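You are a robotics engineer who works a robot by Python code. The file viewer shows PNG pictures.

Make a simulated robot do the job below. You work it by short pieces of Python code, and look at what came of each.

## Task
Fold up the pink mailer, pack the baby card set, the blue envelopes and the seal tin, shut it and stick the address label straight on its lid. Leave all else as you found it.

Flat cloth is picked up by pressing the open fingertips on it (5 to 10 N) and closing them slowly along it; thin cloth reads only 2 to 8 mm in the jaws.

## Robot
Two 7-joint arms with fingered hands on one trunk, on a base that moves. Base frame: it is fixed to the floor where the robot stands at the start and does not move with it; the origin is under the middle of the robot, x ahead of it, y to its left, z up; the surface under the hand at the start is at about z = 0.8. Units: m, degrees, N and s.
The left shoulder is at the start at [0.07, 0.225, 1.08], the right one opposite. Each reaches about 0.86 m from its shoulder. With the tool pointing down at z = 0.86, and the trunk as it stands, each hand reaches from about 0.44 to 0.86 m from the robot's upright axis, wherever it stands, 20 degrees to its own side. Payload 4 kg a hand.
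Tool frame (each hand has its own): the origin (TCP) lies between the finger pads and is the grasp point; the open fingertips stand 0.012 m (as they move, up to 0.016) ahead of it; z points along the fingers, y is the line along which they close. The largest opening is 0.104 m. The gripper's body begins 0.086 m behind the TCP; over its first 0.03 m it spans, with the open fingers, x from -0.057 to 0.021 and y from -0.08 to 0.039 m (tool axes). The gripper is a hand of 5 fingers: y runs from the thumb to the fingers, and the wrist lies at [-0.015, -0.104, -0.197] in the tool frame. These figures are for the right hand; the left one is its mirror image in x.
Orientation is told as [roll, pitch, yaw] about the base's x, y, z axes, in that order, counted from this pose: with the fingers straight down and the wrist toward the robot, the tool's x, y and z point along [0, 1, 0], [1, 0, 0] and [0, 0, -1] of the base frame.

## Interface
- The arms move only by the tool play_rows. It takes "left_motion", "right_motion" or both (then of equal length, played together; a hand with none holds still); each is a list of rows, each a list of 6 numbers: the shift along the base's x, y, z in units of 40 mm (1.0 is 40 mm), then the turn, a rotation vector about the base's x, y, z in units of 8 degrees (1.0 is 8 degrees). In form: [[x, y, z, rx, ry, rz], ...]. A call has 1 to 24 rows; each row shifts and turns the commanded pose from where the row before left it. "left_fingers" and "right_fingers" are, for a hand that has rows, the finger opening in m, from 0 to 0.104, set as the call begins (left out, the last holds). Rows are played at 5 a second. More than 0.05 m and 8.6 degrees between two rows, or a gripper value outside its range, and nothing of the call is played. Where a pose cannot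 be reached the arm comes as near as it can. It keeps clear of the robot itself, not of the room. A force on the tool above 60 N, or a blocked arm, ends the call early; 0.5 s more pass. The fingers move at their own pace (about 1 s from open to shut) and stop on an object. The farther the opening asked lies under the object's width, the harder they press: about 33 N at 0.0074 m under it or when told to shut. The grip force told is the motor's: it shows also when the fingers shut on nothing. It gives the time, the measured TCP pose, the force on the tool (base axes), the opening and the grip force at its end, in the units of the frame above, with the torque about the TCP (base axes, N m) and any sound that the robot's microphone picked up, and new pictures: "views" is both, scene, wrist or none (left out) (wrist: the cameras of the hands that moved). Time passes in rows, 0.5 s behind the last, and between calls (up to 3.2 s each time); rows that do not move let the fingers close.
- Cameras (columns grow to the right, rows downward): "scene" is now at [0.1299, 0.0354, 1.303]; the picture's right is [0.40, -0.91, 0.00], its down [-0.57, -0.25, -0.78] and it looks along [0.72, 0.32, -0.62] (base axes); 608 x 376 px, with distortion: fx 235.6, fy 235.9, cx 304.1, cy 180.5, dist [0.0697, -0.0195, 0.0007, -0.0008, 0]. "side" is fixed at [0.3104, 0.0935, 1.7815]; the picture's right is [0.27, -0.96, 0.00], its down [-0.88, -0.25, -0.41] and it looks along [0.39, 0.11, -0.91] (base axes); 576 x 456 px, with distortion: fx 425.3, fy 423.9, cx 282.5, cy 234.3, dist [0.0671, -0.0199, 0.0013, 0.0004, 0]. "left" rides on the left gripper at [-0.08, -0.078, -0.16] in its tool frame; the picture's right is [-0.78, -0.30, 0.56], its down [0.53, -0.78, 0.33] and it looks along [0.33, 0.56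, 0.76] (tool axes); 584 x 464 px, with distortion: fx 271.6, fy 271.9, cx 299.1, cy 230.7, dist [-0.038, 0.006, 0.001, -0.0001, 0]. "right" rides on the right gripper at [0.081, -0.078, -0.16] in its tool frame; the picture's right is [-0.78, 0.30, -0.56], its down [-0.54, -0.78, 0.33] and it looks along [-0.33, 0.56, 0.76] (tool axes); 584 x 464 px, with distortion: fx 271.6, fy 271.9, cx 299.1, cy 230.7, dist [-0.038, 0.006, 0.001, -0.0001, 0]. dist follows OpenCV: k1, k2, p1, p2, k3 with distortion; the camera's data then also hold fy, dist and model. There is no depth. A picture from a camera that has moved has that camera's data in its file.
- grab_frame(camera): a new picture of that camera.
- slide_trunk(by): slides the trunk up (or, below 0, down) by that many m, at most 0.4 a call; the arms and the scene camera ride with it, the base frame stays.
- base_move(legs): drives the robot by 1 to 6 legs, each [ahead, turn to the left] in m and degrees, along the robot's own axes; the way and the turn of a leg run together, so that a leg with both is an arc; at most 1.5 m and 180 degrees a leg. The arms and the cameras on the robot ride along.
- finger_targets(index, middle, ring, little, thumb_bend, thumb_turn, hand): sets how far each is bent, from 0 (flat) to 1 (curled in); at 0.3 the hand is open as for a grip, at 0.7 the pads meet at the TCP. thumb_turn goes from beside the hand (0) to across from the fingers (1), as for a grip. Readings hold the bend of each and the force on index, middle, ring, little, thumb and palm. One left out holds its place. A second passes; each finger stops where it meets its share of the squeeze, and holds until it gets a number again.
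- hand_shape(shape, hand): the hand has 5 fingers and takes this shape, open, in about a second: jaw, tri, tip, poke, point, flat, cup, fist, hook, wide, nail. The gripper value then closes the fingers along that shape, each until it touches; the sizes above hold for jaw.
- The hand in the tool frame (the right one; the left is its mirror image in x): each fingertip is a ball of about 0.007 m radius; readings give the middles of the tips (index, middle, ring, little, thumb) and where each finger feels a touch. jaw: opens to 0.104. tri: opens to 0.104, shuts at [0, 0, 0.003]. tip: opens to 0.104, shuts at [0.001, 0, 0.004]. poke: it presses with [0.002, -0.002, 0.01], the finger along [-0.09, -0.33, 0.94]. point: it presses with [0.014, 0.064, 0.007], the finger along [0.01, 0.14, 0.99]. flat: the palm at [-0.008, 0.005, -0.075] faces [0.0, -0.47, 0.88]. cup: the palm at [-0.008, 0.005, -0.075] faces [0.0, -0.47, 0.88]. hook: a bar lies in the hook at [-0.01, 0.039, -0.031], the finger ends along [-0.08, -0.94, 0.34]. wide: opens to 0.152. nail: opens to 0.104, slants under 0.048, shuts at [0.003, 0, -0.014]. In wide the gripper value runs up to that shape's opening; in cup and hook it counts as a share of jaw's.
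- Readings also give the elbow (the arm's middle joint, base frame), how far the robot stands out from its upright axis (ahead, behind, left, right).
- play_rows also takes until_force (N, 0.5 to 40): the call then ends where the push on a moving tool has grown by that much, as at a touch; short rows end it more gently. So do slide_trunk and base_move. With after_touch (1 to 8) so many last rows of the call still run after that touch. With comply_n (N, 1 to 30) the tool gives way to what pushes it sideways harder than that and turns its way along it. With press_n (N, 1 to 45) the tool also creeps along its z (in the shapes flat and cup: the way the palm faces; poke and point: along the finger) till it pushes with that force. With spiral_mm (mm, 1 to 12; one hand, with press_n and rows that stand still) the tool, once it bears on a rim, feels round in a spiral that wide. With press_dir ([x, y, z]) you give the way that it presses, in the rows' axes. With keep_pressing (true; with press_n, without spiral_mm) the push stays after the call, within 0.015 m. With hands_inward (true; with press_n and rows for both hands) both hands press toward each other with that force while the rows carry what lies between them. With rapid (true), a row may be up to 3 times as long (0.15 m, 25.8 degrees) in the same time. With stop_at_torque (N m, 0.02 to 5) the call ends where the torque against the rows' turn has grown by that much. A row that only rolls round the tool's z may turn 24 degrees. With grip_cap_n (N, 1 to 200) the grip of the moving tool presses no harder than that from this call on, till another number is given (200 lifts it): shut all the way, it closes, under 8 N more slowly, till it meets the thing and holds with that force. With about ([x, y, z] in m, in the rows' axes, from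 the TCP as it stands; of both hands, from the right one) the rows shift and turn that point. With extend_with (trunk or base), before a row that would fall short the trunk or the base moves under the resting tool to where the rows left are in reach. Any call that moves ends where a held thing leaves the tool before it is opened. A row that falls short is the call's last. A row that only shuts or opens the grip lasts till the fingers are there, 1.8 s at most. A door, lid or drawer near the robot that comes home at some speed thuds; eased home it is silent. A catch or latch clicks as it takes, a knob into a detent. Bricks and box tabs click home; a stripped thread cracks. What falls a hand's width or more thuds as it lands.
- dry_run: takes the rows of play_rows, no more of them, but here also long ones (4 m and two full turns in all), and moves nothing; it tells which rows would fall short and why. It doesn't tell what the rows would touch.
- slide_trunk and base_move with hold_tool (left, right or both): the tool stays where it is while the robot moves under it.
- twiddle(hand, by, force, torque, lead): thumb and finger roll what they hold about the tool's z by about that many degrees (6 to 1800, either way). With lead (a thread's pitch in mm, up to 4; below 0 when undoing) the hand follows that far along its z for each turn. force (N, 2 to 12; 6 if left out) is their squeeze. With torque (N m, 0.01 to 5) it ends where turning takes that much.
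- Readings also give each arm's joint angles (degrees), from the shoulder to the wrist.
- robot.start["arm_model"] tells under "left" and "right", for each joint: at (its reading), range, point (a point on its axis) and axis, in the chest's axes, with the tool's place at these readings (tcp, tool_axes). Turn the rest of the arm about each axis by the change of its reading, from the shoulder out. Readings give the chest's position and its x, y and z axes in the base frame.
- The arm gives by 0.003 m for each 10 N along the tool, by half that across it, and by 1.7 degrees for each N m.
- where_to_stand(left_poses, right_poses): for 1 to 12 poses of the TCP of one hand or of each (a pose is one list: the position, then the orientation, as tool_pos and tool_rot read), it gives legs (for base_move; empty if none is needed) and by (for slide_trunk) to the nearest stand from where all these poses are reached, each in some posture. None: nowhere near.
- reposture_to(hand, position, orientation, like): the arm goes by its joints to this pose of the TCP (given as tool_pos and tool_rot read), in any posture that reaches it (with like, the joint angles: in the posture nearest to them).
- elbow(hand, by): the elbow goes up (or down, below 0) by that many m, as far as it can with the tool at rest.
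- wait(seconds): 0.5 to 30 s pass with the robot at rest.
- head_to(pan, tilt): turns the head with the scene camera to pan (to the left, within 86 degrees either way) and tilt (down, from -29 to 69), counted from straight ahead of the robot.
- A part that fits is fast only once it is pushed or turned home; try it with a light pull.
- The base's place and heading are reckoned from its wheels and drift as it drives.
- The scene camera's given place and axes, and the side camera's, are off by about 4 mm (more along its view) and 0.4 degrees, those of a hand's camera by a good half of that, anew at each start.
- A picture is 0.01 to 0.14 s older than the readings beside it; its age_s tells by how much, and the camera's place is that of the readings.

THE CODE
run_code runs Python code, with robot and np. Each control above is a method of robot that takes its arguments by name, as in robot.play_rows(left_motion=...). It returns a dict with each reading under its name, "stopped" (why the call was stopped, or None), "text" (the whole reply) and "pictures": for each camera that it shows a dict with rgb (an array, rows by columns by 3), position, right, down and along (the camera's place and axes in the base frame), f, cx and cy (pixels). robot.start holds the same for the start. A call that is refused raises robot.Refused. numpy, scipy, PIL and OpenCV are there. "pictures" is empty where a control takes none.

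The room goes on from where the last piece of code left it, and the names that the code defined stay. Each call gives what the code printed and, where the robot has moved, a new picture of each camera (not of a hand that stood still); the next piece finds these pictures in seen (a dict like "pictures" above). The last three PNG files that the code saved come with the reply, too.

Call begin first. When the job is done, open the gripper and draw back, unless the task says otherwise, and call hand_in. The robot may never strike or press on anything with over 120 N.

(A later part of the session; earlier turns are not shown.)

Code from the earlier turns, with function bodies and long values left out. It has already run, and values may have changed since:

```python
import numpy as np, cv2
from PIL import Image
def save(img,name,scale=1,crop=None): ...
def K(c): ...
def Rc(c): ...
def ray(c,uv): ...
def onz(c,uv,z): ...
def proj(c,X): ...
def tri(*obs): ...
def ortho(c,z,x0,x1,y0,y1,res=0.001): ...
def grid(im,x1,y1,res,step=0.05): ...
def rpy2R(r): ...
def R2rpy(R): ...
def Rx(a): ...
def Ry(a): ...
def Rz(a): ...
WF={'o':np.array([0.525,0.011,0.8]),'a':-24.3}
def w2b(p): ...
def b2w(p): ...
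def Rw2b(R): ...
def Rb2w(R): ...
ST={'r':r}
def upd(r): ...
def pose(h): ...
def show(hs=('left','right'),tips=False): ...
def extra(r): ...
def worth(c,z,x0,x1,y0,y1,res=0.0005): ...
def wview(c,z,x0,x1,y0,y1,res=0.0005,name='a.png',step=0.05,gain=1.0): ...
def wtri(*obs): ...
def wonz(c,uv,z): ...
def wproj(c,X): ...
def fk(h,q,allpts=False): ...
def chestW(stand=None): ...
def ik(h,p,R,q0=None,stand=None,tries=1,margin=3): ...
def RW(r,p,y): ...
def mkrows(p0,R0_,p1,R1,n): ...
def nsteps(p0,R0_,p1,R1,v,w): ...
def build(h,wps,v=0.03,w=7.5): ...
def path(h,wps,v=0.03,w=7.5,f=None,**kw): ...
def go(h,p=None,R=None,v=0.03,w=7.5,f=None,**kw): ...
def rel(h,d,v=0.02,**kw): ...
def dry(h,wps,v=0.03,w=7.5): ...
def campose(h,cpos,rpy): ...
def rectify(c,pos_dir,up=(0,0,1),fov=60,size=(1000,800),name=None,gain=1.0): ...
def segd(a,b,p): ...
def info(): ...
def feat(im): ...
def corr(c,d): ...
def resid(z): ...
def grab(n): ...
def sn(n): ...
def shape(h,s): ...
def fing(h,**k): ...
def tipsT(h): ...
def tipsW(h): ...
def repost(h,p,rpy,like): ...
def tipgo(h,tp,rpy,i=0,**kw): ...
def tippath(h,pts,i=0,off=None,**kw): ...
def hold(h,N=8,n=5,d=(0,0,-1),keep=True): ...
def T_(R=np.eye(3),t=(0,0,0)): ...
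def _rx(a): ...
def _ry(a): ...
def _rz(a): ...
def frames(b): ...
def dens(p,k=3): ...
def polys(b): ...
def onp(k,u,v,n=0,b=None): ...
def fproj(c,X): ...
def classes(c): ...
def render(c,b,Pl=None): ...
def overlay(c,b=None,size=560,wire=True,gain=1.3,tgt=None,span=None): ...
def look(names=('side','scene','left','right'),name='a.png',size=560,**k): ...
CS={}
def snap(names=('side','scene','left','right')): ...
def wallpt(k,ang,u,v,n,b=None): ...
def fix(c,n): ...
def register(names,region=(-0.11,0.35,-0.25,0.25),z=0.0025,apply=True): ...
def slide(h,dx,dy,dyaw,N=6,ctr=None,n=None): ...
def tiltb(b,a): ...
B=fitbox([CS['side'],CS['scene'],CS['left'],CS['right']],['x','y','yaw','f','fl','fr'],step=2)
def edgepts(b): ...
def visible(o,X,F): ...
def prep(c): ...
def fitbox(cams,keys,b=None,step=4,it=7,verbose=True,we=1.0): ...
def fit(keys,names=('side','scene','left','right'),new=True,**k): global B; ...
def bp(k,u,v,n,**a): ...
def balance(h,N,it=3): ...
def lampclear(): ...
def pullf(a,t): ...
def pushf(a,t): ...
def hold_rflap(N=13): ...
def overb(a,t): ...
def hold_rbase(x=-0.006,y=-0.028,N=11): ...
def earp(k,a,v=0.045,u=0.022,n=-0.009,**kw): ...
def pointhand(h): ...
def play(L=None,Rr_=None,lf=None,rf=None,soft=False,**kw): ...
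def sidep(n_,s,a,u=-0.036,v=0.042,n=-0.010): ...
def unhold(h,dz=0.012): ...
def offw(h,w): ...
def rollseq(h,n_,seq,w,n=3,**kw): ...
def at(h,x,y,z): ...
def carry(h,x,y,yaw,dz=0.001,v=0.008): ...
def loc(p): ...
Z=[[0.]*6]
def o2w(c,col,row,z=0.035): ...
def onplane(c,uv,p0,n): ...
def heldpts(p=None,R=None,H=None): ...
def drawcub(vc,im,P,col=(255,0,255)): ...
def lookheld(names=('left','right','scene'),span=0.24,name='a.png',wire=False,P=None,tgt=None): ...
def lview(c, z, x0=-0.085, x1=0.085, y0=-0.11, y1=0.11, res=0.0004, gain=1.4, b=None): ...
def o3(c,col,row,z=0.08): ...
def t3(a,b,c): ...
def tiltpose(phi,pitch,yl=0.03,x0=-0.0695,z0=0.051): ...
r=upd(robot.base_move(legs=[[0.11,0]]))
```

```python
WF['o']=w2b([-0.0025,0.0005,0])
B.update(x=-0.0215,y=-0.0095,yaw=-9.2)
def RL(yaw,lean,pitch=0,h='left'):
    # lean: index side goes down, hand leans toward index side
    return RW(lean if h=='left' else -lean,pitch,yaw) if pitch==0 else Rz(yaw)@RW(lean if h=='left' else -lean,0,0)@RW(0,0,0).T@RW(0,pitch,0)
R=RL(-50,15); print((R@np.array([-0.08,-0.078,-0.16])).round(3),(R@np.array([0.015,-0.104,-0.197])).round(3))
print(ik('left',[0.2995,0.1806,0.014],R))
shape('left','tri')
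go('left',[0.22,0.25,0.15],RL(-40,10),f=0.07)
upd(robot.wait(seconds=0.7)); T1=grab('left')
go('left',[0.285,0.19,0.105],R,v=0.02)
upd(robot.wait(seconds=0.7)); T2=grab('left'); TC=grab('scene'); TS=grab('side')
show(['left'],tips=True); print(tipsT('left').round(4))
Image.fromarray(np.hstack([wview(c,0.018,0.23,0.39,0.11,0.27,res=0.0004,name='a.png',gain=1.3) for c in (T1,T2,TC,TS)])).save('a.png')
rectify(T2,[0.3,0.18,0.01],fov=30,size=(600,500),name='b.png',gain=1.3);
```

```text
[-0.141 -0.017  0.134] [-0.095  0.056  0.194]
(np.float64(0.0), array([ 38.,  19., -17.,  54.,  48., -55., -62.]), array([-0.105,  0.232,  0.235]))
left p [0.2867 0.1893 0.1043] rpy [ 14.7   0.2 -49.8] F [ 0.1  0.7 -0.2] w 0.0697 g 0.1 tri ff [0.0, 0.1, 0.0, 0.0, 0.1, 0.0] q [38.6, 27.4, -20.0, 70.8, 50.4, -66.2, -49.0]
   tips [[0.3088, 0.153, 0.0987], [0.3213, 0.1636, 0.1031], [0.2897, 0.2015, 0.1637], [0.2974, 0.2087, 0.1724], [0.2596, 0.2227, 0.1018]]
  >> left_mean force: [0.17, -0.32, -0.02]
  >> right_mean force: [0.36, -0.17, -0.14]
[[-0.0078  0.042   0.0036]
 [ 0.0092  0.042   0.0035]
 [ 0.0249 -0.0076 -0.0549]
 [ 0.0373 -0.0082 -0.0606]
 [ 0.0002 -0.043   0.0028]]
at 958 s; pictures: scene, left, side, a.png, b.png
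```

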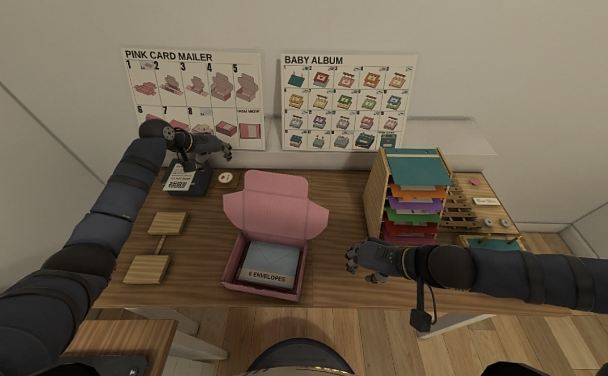

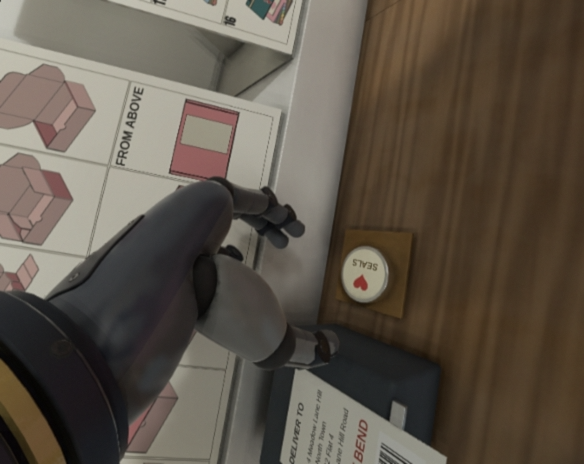

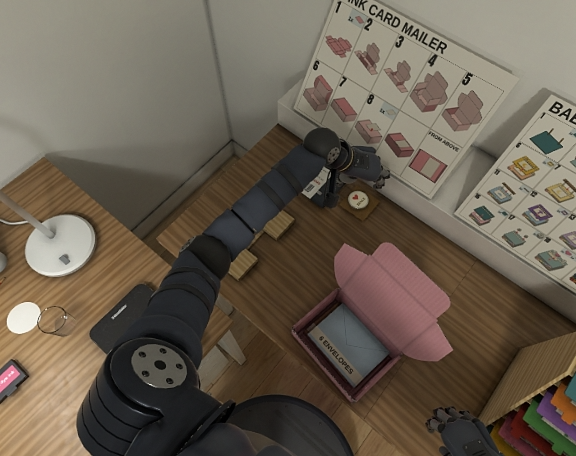

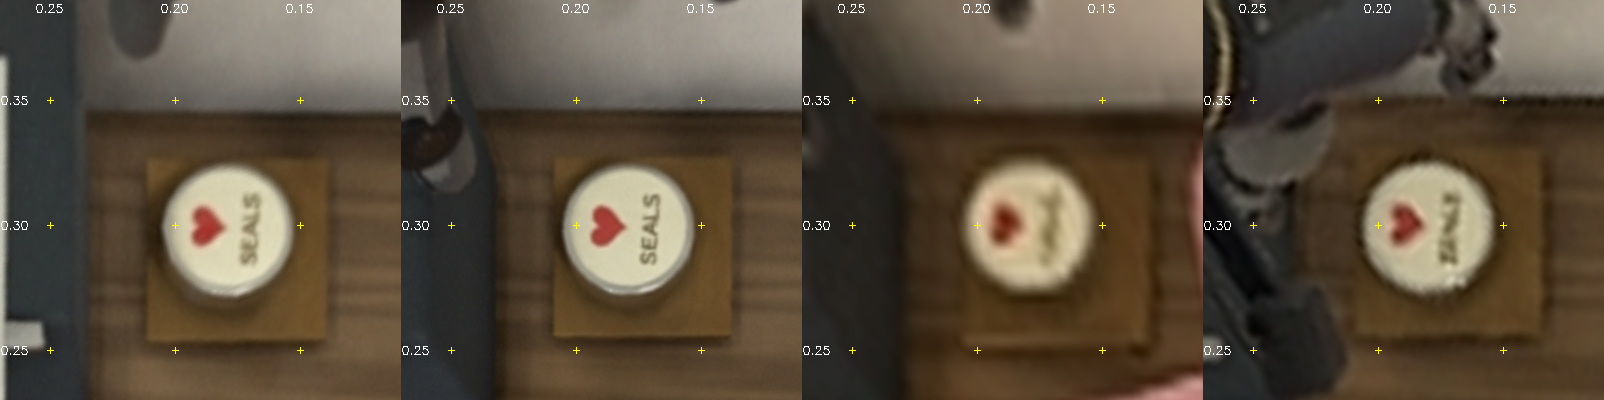

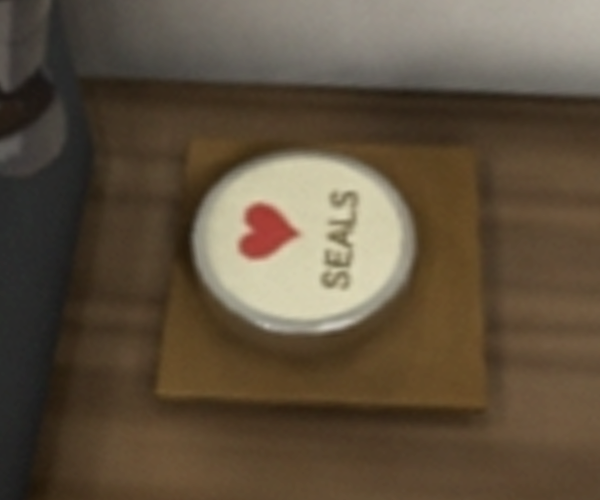

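```python
R=RL(-55,12)
c0=np.array([0.2985,0.179,0.0])
go('left',c0+[0,0,0.06],R,v=0.01,f=0.066,until_force=2); show(['left'])
go('left',c0+[0,0,0.03],R,v=0.005,until_force=2); show(['left'])
upd(robot.wait(seconds=0.5)); snap()
wview(CS['left'],0.018,0.23,0.39,0.11,0.27,res=0.0003,name='a.png',gain=1.3)
rectify(CS['side'],[0.3,0.18,0.05],fov=14,size=(600,500),name='b.png',gain=1.3);
show(['left'],tips=True)
```

```text
left p [0.2986 0.1782 0.0594] rpy [ 12.3  -0.2 -55.2] F [-0.3  0.5 -0.1] w 0.065 g 0.1 tri ff [0.0, 0.0, 0.0, 0.1, 0.0, 0.0] q [41.9, 23.4, -20.9, 56.7, 55.9, -62.8, -62.0]
  >> left joints allow a turn about the tool's z of: [30.0, -160.0]
left p [0.2978 0.1764 0.0302] rpy [ 11.8   0.1 -55.1] F [-0.4  0.1 -0.3] w 0.065 g 0.0 tri ff [0.0, 0.0, 0.0, 0.1, 0.1, 0.1] q [42.0, 21.7, -21.0, 51.0, 56.6, -59.7, -65.8]
  >> left joints allow a turn about the tool's z of: [30.0, -150.0]
left p [0.2978 0.1767 0.0299] rpy [ 11.8   0.2 -55.1] F [ 0.6  0.5 -0.1] w 0.065 g 0.1 tri ff [0.0, 0.0, 0.0, 0.0, 0.0, 0.0] q [42.0, 21.6, -21.0, 50.9, 56.6, -59.6, -65.9]
   tips [[0.3137, 0.1389, 0.0229], [0.3296, 0.1483, 0.0278], [0.3043, 0.1903, 0.0888], [0.3124, 0.1955, 0.0977], [0.2753, 0.2107, 0.0263]]
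  >> left_mean force: [-0.21, -0.1, 0.12]
  >> right_mean force: [-0.21, 0.45, 0.33]
at 963 s; pictures: scene, left, side, a.png, b.png
```

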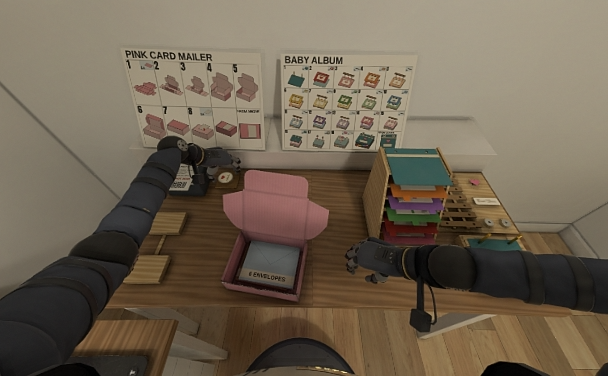

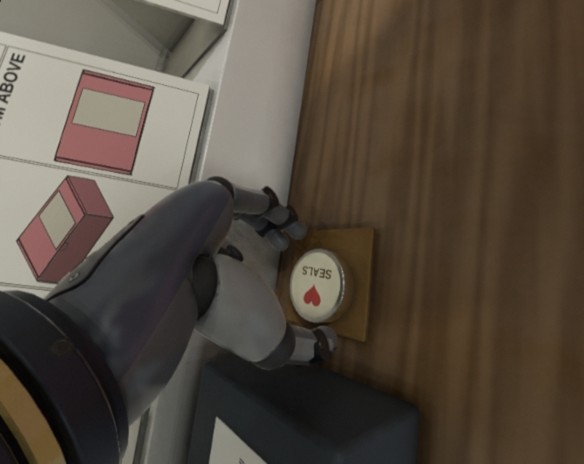

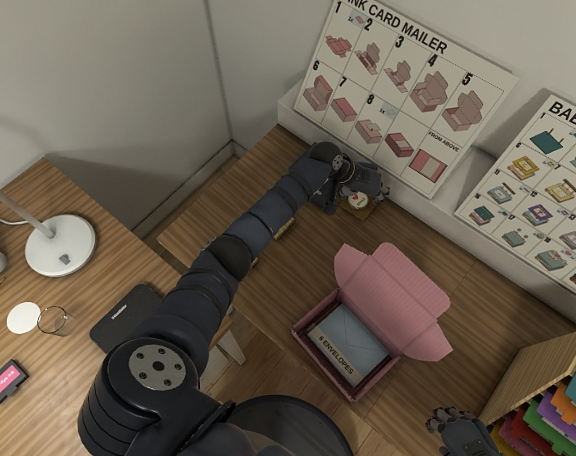

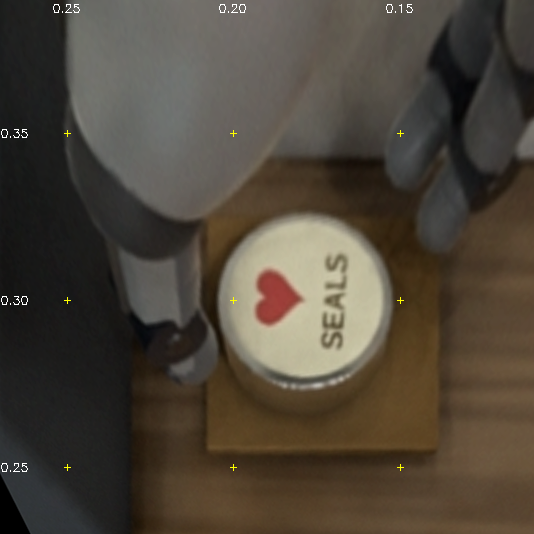

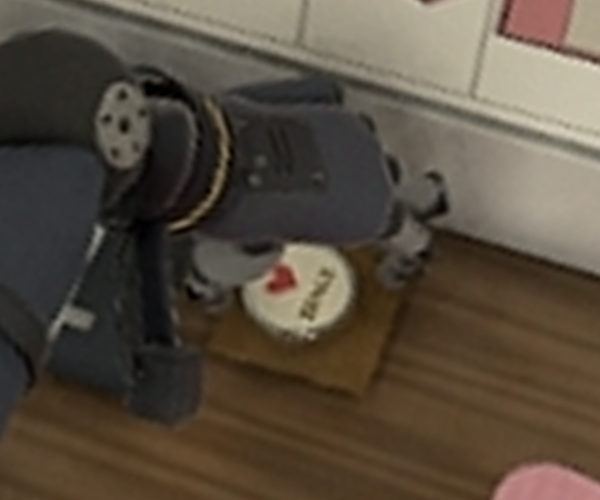

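```python
r=go('left',[0.2985,0.1795,0.0185],R,v=0.002,until_force=1.5); show(['left'],tips=True)
if r['stopped']: rel('left',[0,0,0.001],v=0.001)
r=play(L=Z*7,lf=0.04,grip_cap_n=7,soft=True); show(['left'],tips=True)
rel('left',[-0.002,0,0.012],v=0.003,soft=True)
upd(robot.wait(seconds=0.7)); show(['left'])
snap()
rectify(CS['left'],[0.3,0.18,0.02],fov=45,size=(600,500),name='a.png',gain=1.3);
```

```text
left p [0.2983 0.1824 0.0191] rpy [ 12.3  -0.1 -55.2] F [-0.5 -0.7 -0.3] w 0.065 g 0.0 tri ff [0.0, 0.0, 0.1, 0.0, 0.1, 0.0] q [42.0, 21.2, -20.5, 48.3, 57.4, -57.9, -68.7]
   tips [[0.3142, 0.1446, 0.0122], [0.3301, 0.154, 0.0173], [0.3043, 0.196, 0.078], [0.3123, 0.2012, 0.0871], [0.2759, 0.2165, 0.0153]]
  >> left joints allow a turn about the tool's z of: [20.0, -150.0]
left p [0.2983 0.1822 0.0191] rpy [ 12.1  -0.2 -55.1] F [-0.6  0.4  0.3] w 0.0443 g 6.4 tri ff [4.3, 2.0, 0.0, 0.0, 6.1, 0.1] q [41.9, 21.2, -20.5, 48.3, 57.5, -57.9, -68.6]
   tips [[0.3095, 0.1524, 0.0134], [0.3223, 0.1642, 0.0169], [0.3037, 0.194, 0.0879], [0.3127, 0.1998, 0.095], [0.2809, 0.2067, 0.0162]]
  >> left_mean force: [-0.03, -0.17, 0.34]
  >> left_touch: [[-0.0082, 0.0254, 0.0046], [0.0058, 0.024, 0.0031], -, -, [-0.0008, -0.0238, 0.0024]]
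  >> right_mean force: [0.05, 0.03, 0.1]
  >> left joints allow a turn about the tool's z of: [20.0, -150.0]
left p [0.2961 0.1812 0.0314] rpy [ 12.1  -0.1 -55.1] F [0.1 0.4 0. ] w 0.0443 g 7.4 tri ff [4.1, 2.0, 0.0, 0.1, 6.1, 0.2] q [41.3, 22.2, -20.6, 51.8, 56.8, -59.5, -66.1]
  >> left_mean force: [-0.07, 0.07, -0.37]
  >> left_touch: [[-0.0084, 0.0262, 0.0045], [0.0056, 0.0235, 0.0026], -, -, [-0.0013, -0.0239, 0.0029]]
  >> right_mean force: [-0.07, 0.03, 0.36]
at 968 s; pictures: scene, left, side, a.png
```

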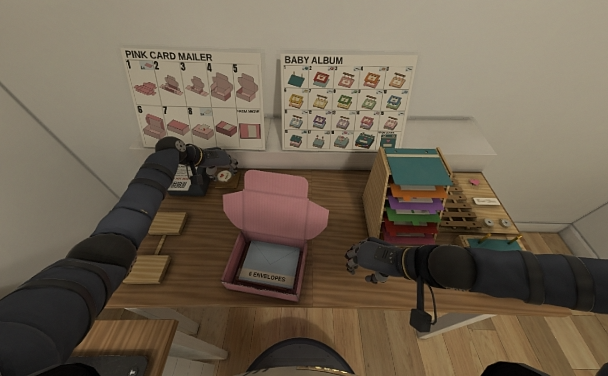

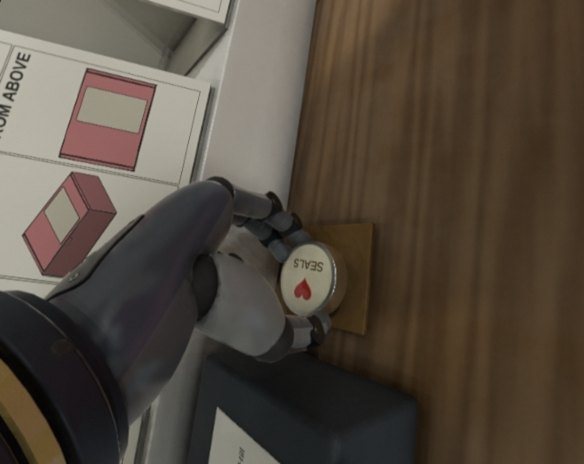

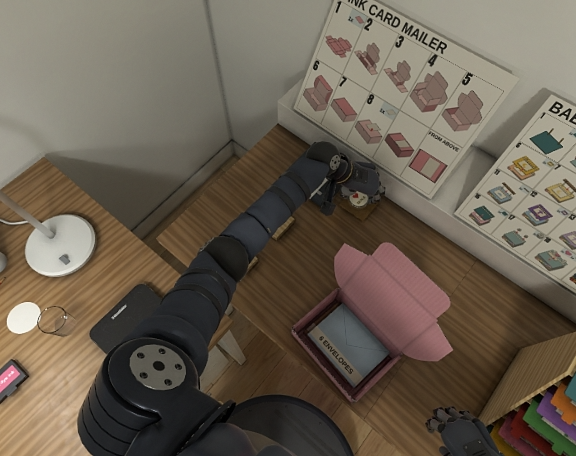

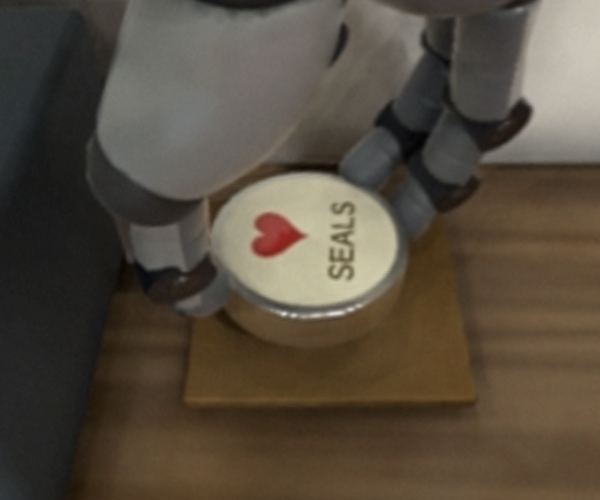

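```python
rel('left',[-0.004,0,0.06],v=0.012)
path('left',[([0.27,0.19,0.135],R),([0.17,0.225,0.14],RL(-65,12)),([0.0,0.21,0.13],RL(-85,12))],v=0.022)
show(['left'])
Rb=RL(-88,12)
print(ik('left',at('l',0.0,0.0,0.11),Rb),ik('left',at('l',0.0,0.0,0.045),Rb))
path('left',[(at('l',-0.01,0.1,0.12),Rb),(at('l',0.0,-0.002,0.11),Rb)],v=0.022)
go('left',at('l',0.002,-0.002,0.058),Rb,v=0.01,until_force=2)
r=go('left',at('l',0.002,-0.002,0.040),Rb,v=0.002,until_force=1.2); show(['left'],tips=True)
snap(); look(['left','right','scene'],span=0.26,tgt=at('l',0,0,0.05),wire=False)
```

```text
left p [0.0001 0.209  0.1333] rpy [ 11.8  -0.1 -84.9] F [-0.4  0.1  0.2] w 0.0449 g 7.0 tri ff [4.5, 2.0, 0.0, 0.1, 6.2, 0.1] q [-10.3, 50.8, 8.7, 118.7, 84.0, -79.9, -70.8]
  >> left_touch: [[-0.0075, 0.0258, 0.0037], [0.0063, 0.0237, 0.003], -, -, [-0.0014, -0.0253, 0.0037]]
  >> left joints allow a turn about the tool's z of: [190.0, -120.0]
(np.float64(0.0), array([  7.,  30., -28., 129.,  51., -81., -45.]), array([-0.264,  0.285,  0.184])) (np.float64(0.0), array([ -1.,  26., -26., 121.,  47., -75., -56.]), array([-0.302,  0.263,  0.169]))
left p [-0.0207 -0.0136  0.0388] rpy [ 11.9   0.  -88.1] F [0.6 0.1 0.1] w 0.0449 g 7.1 tri ff [4.5, 1.8, 0.1, 0.0, 6.3, 0.0] q [0.6, 28.5, -29.8, 120.6, 46.9, -72.1, -53.4]
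   tips [[-0.0275, -0.0446, 0.0331], [-0.0103, -0.0417, 0.0365], [-0.0086, -0.0088, 0.1077], [0.0005, -0.0071, 0.1152], [-0.0219, 0.0164, 0.036]]
  >> left_touch: [[-0.0084, 0.0261, 0.0043], [0.0059, 0.0234, 0.0028], -, -, [-0.0008, -0.0259, 0.0027]]
  >> left joints allow a turn about the tool's z of: [230.0, -70.0]
at 981 s; pictures: scene, left, side, a.png
```

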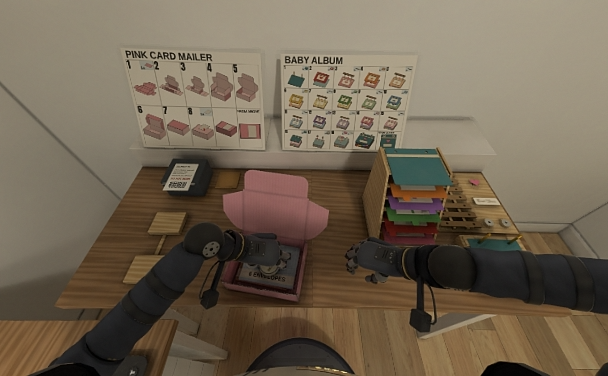

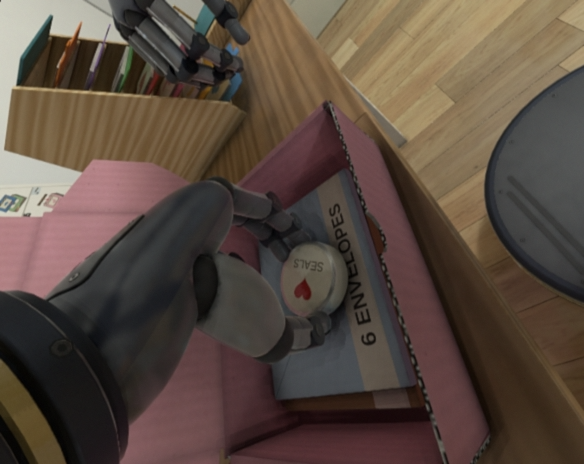

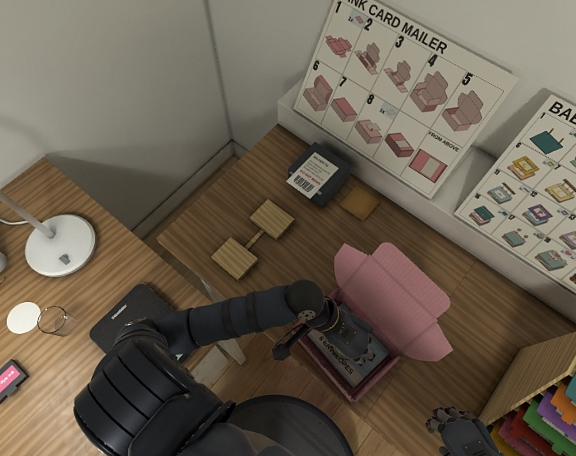

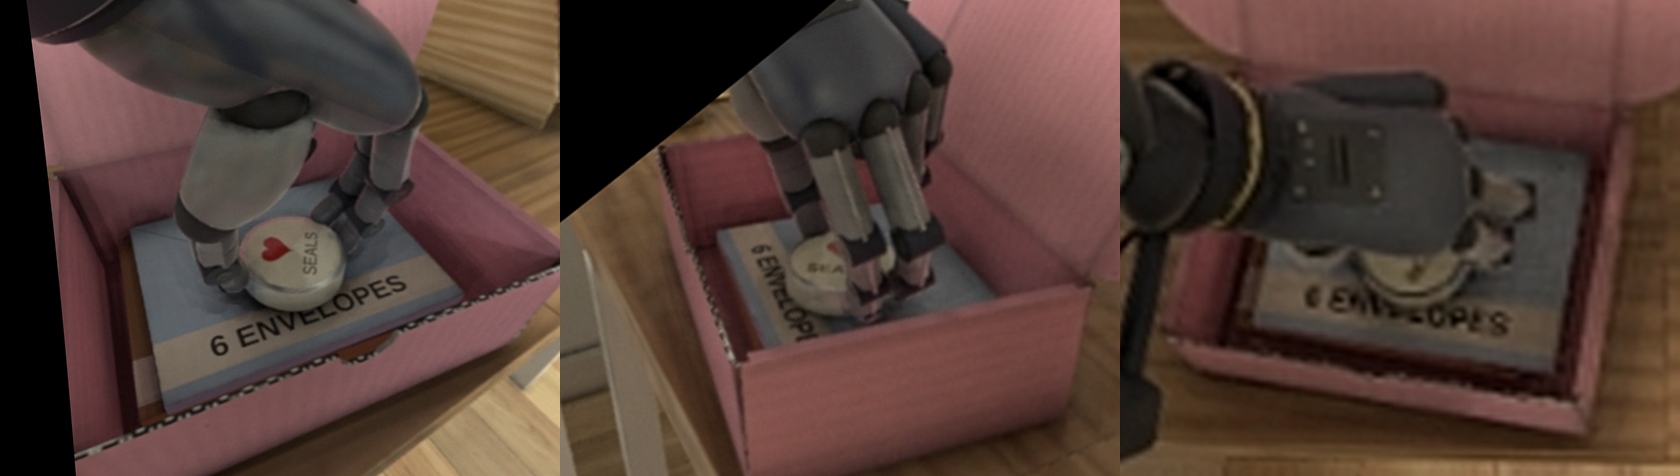

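```python
r=go('left',at('l',0.005,-0.002,0.030),Rb,v=0.0012,until_force=1.2); show(['left'],tips=True)
r=play(L=Z*5,lf=0.064,soft=True); show(['left'])
print([l for l in ST['r']['text'].split('\n') if 'heard' in l])
rel('left',[0,0,0.07],v=0.012)
go('left',[0.0,0.17,0.14],RL(-70,0),v=0.025)
upd(robot.wait(seconds=0.5))
fit('x y yaw',names=('scene','side','left','right'))
Image.fromarray(np.hstack([lview(CS[n],0.026) for n in ('left','side','scene')])).save('a.png')
look(['left','right','scene'],span=0.26,tgt=at('l',0,0,0.04),wire=False,name='b.png')
```

```text
STOPPED: stopped in row 5 (left hand): the force on the tool changed by as much as was asked; the commanded pose now lies on the row's line, as far along as the tool got
left p [-0.0206 -0.0141  0.0399] rpy [ 11.9  -0.1 -88.1] F [0.3 0.3 0.7] w 0.0449 g 7.7 tri ff [4.7, 2.0, 0.0, 0.0, 6.4, 0.1] q [0.6, 28.6, -29.7, 120.3, 47.0, -71.8, -53.7]
   tips [[-0.0274, -0.0451, 0.0342], [-0.0102, -0.0422, 0.0376], [-0.0085, -0.0091, 0.1088], [0.0006, -0.0075, 0.1162], [-0.0218, 0.0159, 0.037]]
  >> left_touch: [[-0.0077, 0.0265, 0.0042], [0.0064, 0.0241, 0.0032], -, -, [-0.0007, -0.026, 0.0028]]
  >> left joints allow a turn about the tool's z of: [230.0, -70.0]
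  >> stopped in row 5 (left hand): the force on the tool changed by as much as was asked; the commanded pose now lies on the row's line, as far along as the tool got
left p [-0.0204 -0.0141  0.0397] rpy [ 12.    0.  -88.1] F [ 0.1 -0.7 -0.4] w 0.0633 g 0.0 tri ff [0.0, 0.1, 0.0, 0.1, 0.0, 0.1] q [0.6, 28.5, -29.8, 120.3, 47.0, -71.8, -53.7]
  >> left_mean force: [-0.17, 0.13, -0.01]
  >> right_mean force: [-0.07, -0.14, 0.29]
  >> left joints allow a turn about the tool's z of: [230.0, -70.0]
[]
{'x': -0.0225, 'y': -0.0095, 'yaw': -9.1}
at 988 s; pictures: scene, left, side, a.png, b.png
```

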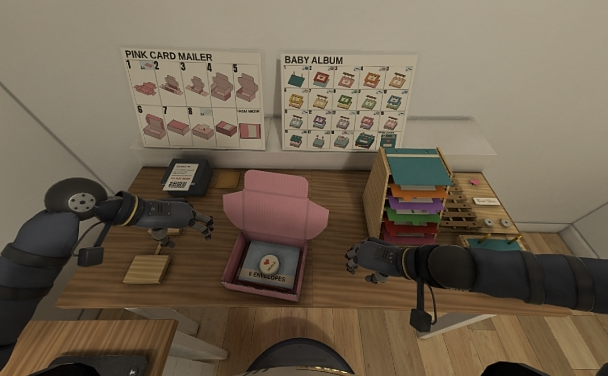

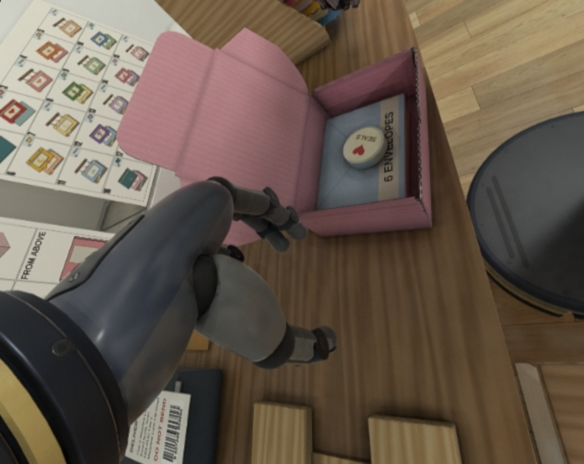

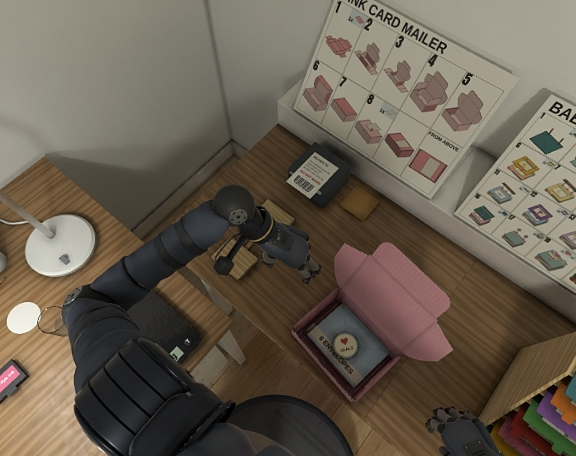

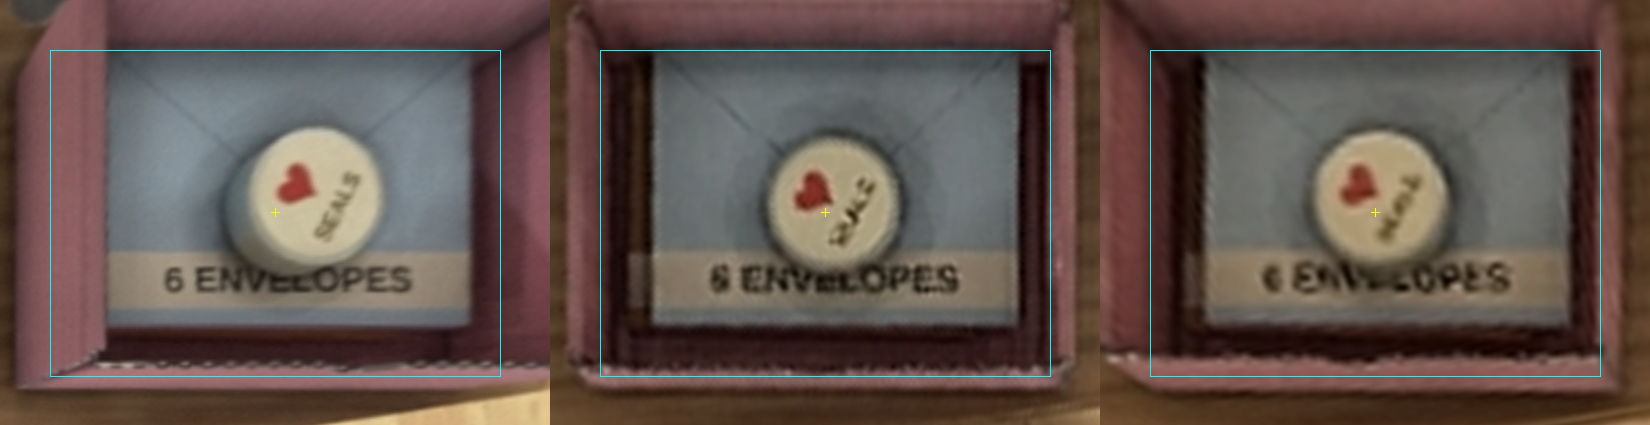

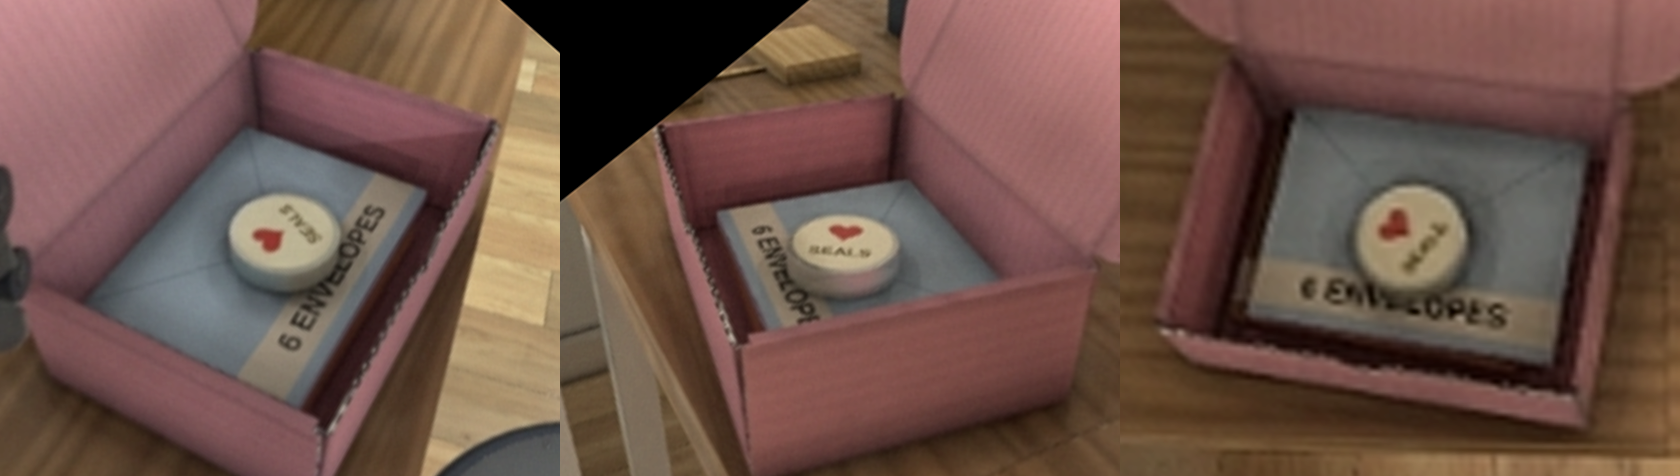

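```python
fit('x y yaw l t dl dr',names=('scene','side','left','right'))
yw=B['yaw']
Rt=Rz(yw)@RW(0,20,0)
pt=bp('t',0.040,0.0,0.0); pa=bp('t',0.095,0.0,0.0)
print(pt.round(3),ik('right',pt,Rt),ik('right',pa,Rt))
pt2=bp('t',0.040,0,0,l=-10); print(ik('right',pt2,Rz(yw)@RW(0,5,0)))
shape('right','tri')
go('right',[-0.02,-0.24,0.2],[0,0,45],f=0.035)
go('right',[0.08,-0.14,0.29],[0,10,15])
go('right',pa,Rt,v=0.02)
upd(robot.wait(seconds=0.6))
show(['right'],tips=True)
fit('x y yaw l t',names=('scene','side','left','right'))
look(['left','right','scene','side'],span=0.3,tgt=bp('l',0.1,0,0))
```

```text
{'x': -0.0222, 'y': -0.0095, 'yaw': -9.1, 'l': -29.0, 't': 2.1, 'dl': 0.2, 'dr': -1.3}
[ 0.124 -0.033  0.216] (np.float64(0.0), array([ 83.,   7., -87.,  87.,  66., -92.,  89.]), array([ 0.018, -0.345,  0.428])) (np.float64(0.0), array([ 89.,   7., -85.,  83.,  71., -93.,  84.]), array([ 0.021, -0.342,  0.462]))
(np.float64(0.0), array([  77.,    5.,  -83.,  106.,   47., -107.,  101.]), array([ 0.014, -0.332,  0.397]))
right p [ 0.1467 -0.0379  0.2693] rpy [ 0.1 19.8 -9.2] F [-0.8  0.5  0. ] w 0.037 g 0.1 tri ff [0.0, 0.0, 0.0, 0.1, 0.0, 0.0] q [88.6, 7.6, -84.7, 83.7, 70.9, -93.4, 84.5]
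   tips [[0.1698, -0.033, 0.2576], [0.1676, -0.0489, 0.2572], [0.154, -0.0652, 0.3237], [0.1544, -0.0766, 0.3289], [0.1212, -0.0343, 0.2753]]
  >> left_mean force: [0.08, -0.14, 0.06]
  >> right_mean force: [-0.3, 0.39, 0.02]
{'x': -0.0216, 'y': -0.012, 'yaw': -9.2, 'l': -30.0, 't': 3.3}
at 995 s; pictures: scene, right, side, a.png
```

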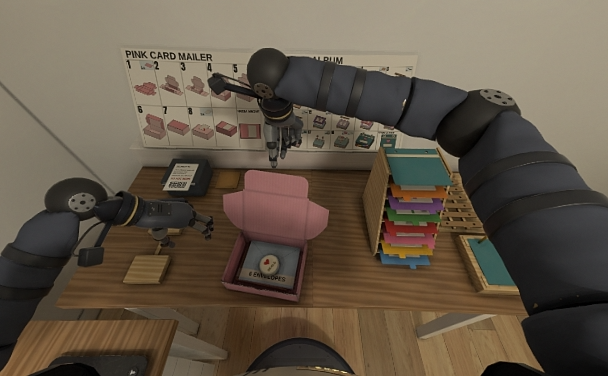

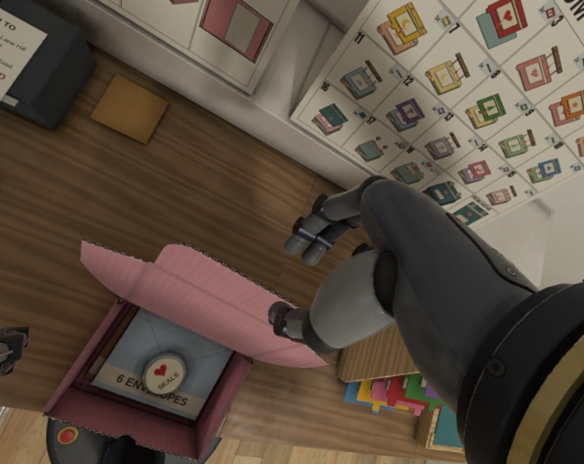

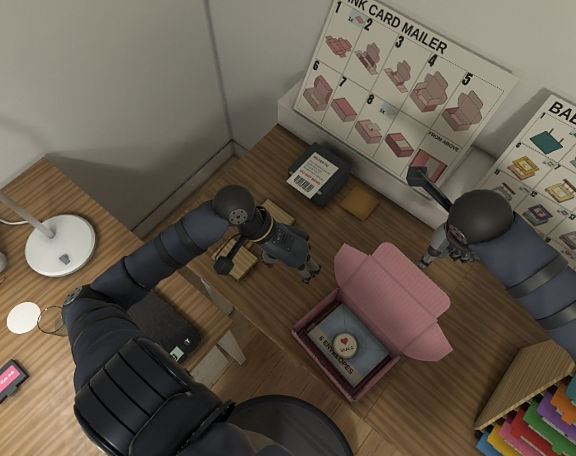

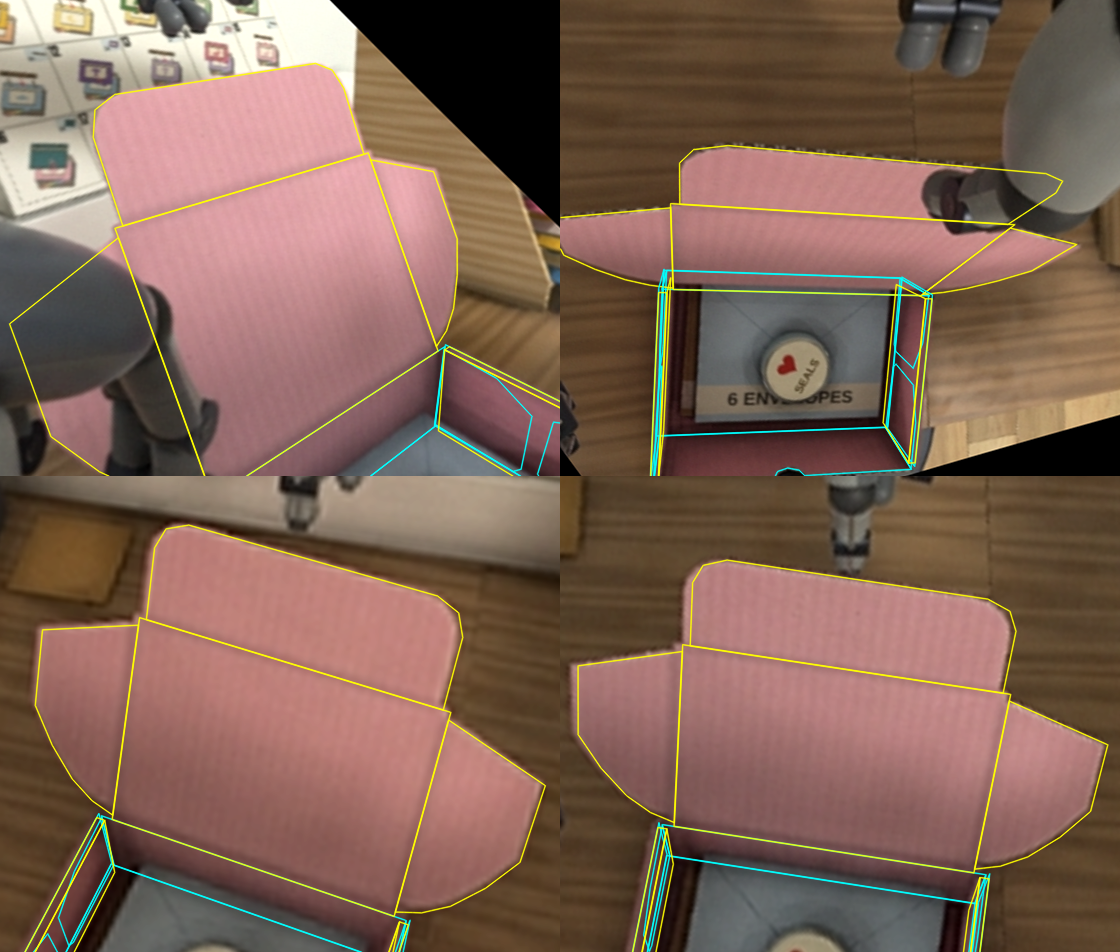

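```python
B['y']=-0.0105
Rt=Rz(yw)@RW(0,25,0)
go('right',bp('t',0.034,0,0),Rt,v=0.008,w=2,until_force=2.5)
r=play(Rr_=Z*7,rf=0.0,grip_cap_n=12,soft=True); show(['right'],tips=True)
path('right',[(bp('t',0.034,0,0,l=a,t=3),Rz(yw)@RW(0,pt,0),3) for a,pt in [(-22,18),(-14,11)]])
shape('left','point'); upd(robot.wait(seconds=1.0))
PT=tipsT('left')[0].copy(); print(tipsT('left').round(4))
B['l']=-14
fit('x y yaw l t dl dr',names=('scene','side','left','right'))
show(['left','right'])
look(['left','right','scene','side'],span=0.32,tgt=bp('l',0.09,0,0))
```

```text
right p [ 0.1218 -0.0341  0.2075] rpy [-0.2 24.8 -9. ] F [0.9 0.1 0.3] w 0.0 g 11.4 tri ff [5.8, 4.8, 0.0, 0.1, 10.4, 0.1] q [82.7, 7.5, -87.5, 84.4, 70.5, -90.2, 85.9]
   tips [[0.1252, -0.0259, 0.2027], [0.1223, -0.0437, 0.204], [0.1387, -0.0619, 0.2679], [0.1395, -0.0739, 0.273], [0.1132, -0.0325, 0.2079]]
  >> left_mean force: [-0.07, -0.17, 0.1]
  >> right_mean force: [-0.1, 0.13, -0.06]
  >> right_touch: [[0.0094, -0.001, 0.0042], [-0.0094, -0.0009, 0.0032], -, -, [-0.0002, -0.0034, 0.0027]]
  >> right joints allow a turn about the tool's z of: [70.0, -140.0]
[[-0.0149  0.0621  0.0003]
 [ 0.0087 -0.0068 -0.0584]
 [ 0.0243 -0.0092 -0.064 ]
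 [ 0.0367 -0.0098 -0.0673]
 [-0.0182  0.0308 -0.0276]]
{'x': -0.0193, 'y': -0.0138, 'yaw': -9.0, 'l': -13.9, 't': 2.6, 'dl': -1.0, 'dr': 0.3}
left p [0.0004 0.1684 0.1394] rpy [  0.2  -0.2 -69.7] F [-1.   0.7 -0.4] w 0.0961 g 0.1 point ff [0.0, 0.0, 0.0, 0.0, 0.0, 0.0] q [-2.5, 45.5, 2.6, 121.1, 76.7, -84.7, -45.1]
right p [ 0.0819 -0.0276  0.227 ] rpy [-0.2 11.4 -9. ] F [ 0.3 -0.1 -0.5] w 0.0 g 12.0 tri ff [6.3, 4.2, 0.0, 0.0, 10.3, 0.0] q [85.5, 7.3, -90.5, 101.3, 60.5, -95.8, 102.3]
  >> left_mean force: [0.11, 0.09, -0.2]
  >> right_mean force: [0.42, -0.07, -0.84]
  >> right_touch: [[0.0078, -0.0017, 0.004], [-0.0097, -0.0011, 0.0034], -, -, [-0.0011, -0.0029, 0.0019]]
at 1006 s; pictures: scene, right, left, side, a.png
```

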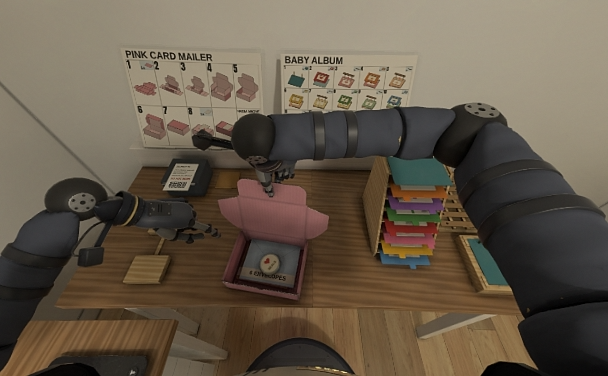

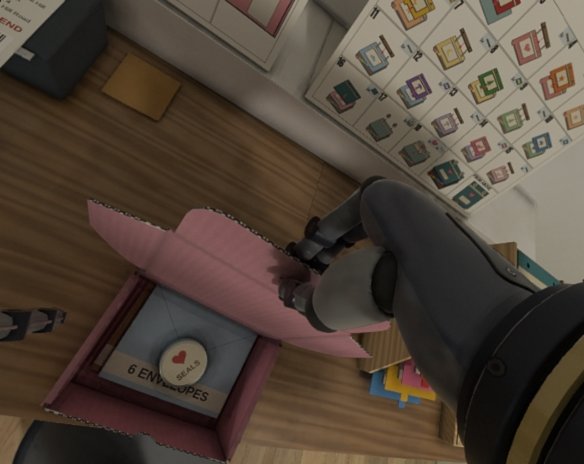

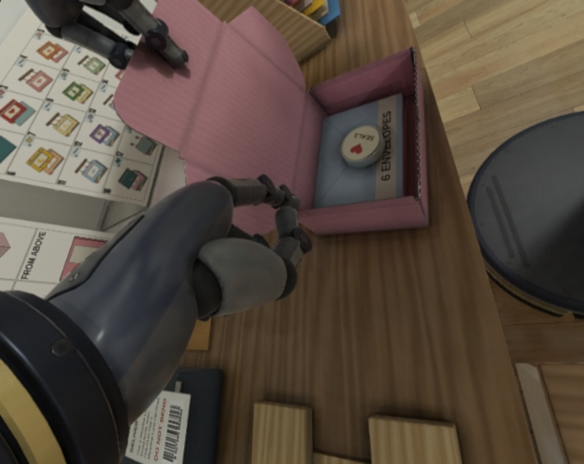

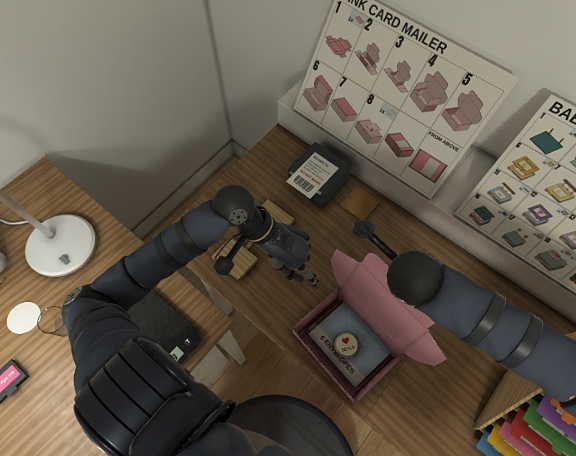

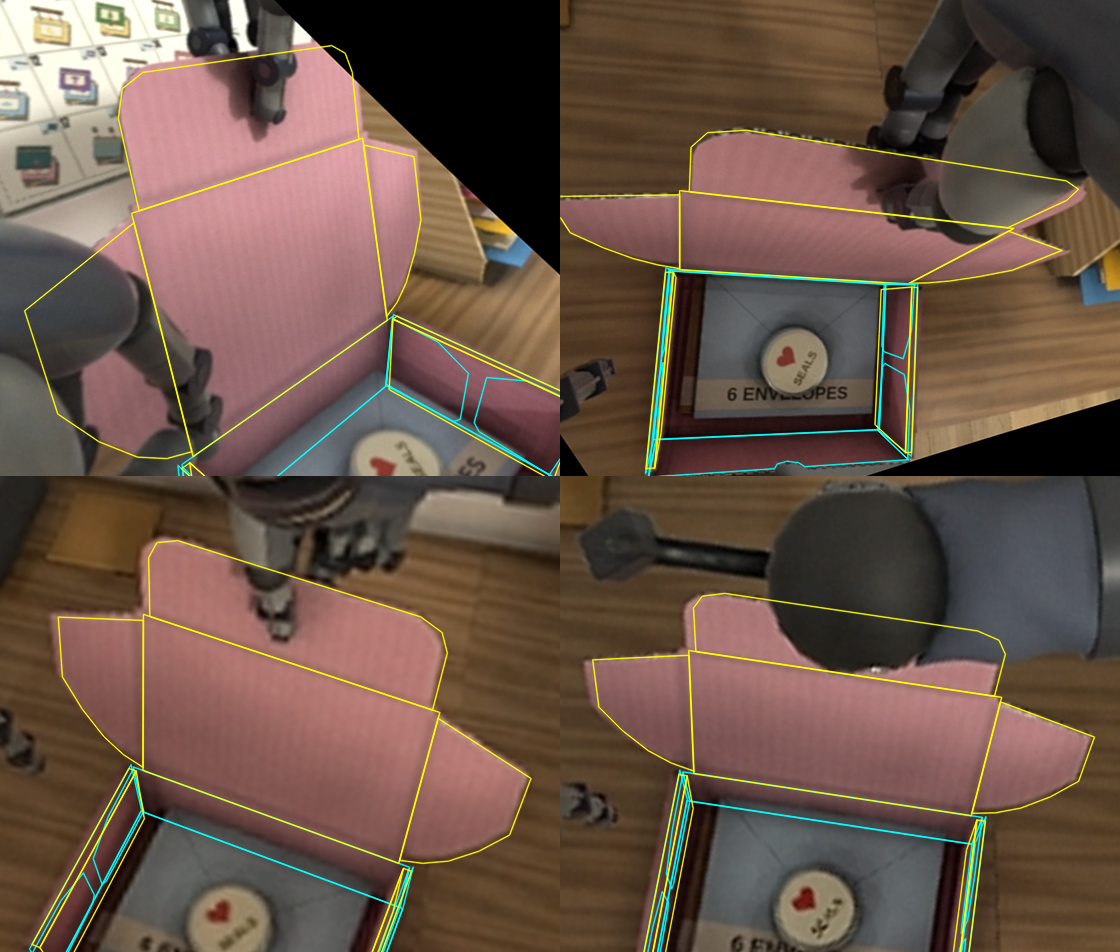

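```python
B.update(y=-0.0115,x=-0.020)
rel('right',[0,0,-0.002],v=0.001); show(['right'])
yw=B['yaw']
def dp(k,a,u=0.085,v=0.045,n=-0.0085): return bp('d'+k,u,v if k=='l' else -v,n,**{'d'+k:a})
rp=[0,-50,-80+yw]
R=RW(*rp)
for tp in [dp('l',0,v=0.09,n=-0.018),dp('l',0),dp('l',60),dp('l',115)]: print(tp.round(3),(tp-R@PT).round(3),ik('left',tp-R@PT,R))
tippath('left',[(at('l',0.01,0.185,0.16),[0,-25,-80]),(at('l',0.04,0.185,0.155),rp)],off=PT)
tippath('left',[(dp('l',0,v=0.095,n=-0.018),rp)],off=PT,v=0.015)
tippath('left',[(dp('l',0,v=0.045,n=-0.016),rp)],off=PT,v=0.01)
upd(robot.wait(seconds=0.5)); show(['left','right'])
snap(); look(['left','right','scene','side'],span=0.26,tgt=dp('l',0,v=0.02))
```

```text
right p [ 0.0829 -0.0272  0.2257] rpy [-0.1 11.3 -9.3] F [ 0.3 -0.5 -0.1] w 0.0 g 11.3 tri ff [6.5, 4.7, 0.0, 0.1, 10.8, 0.1] q [85.3, 7.3, -90.7, 101.1, 60.2, -95.6, 102.3]
  >> right_touch: [[0.008, -0.0016, 0.004], [-0.01, -0.0012, 0.004], -, -, [-0.0008, -0.0041, 0.0024]]
  >> right joints allow a turn about the tool's z of: [100.0, -210.0]
[0.111 0.147 0.145] [0.125 0.187 0.097] (np.float64(0.0), array([  35.,   31.,   -9.,   36.,  113., -108., -108.]), array([-0.134,  0.292,  0.247]))
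[0.094 0.104 0.147] [0.109 0.144 0.1  ] (np.float64(0.0), array([  25.,   28.,   -5.,   53.,  113., -102., -100.]), array([-0.172,  0.282,  0.215]))
[0.051 0.096 0.157] [0.065 0.136 0.11 ] (np.float64(0.0), array([ 14.,  33.,  -5.,  69., 119., -96., -96.]), array([-0.227,  0.303,  0.205]))
[0.035 0.056 0.16 ] [0.049 0.097 0.112] (np.float64(0.0), array([  9.,  30.,  -4.,  79., 117., -92., -93.]), array([-0.248,  0.291,  0.191]))
left p [0.1165 0.1419 0.099 ] rpy [ -0.2 -50.2 -88.6] F [ 0.1  0.4 -0.2] w 0.0961 g 0.0 point ff [0.1, 0.1, 0.1, 0.1, 0.0, 0.0] q [26.0, 27.1, -3.7, 51.9, 111.3, -102.4, -100.5]
right p [ 0.0827 -0.0272  0.2256] rpy [-0.2 11.3 -9.2] F [ 0.3  0.1 -0.8] w 0.0 g 12.2 tri ff [6.4, 4.7, 0.1, 0.0, 10.8, 0.1] q [85.3, 7.3, -90.7, 101.1, 60.2, -95.6, 102.3]
  >> left_mean force: [0.1, 0.01, -0.27]
  >> right_mean force: [0.17, -0.1, -0.75]
  >> right_touch: [[0.0082, -0.002, 0.0041], [-0.0098, -0.0005, 0.003], -, -, [-0.0009, -0.0037, 0.0027]]
at 1012 s; pictures: scene, left, side, a.png
```

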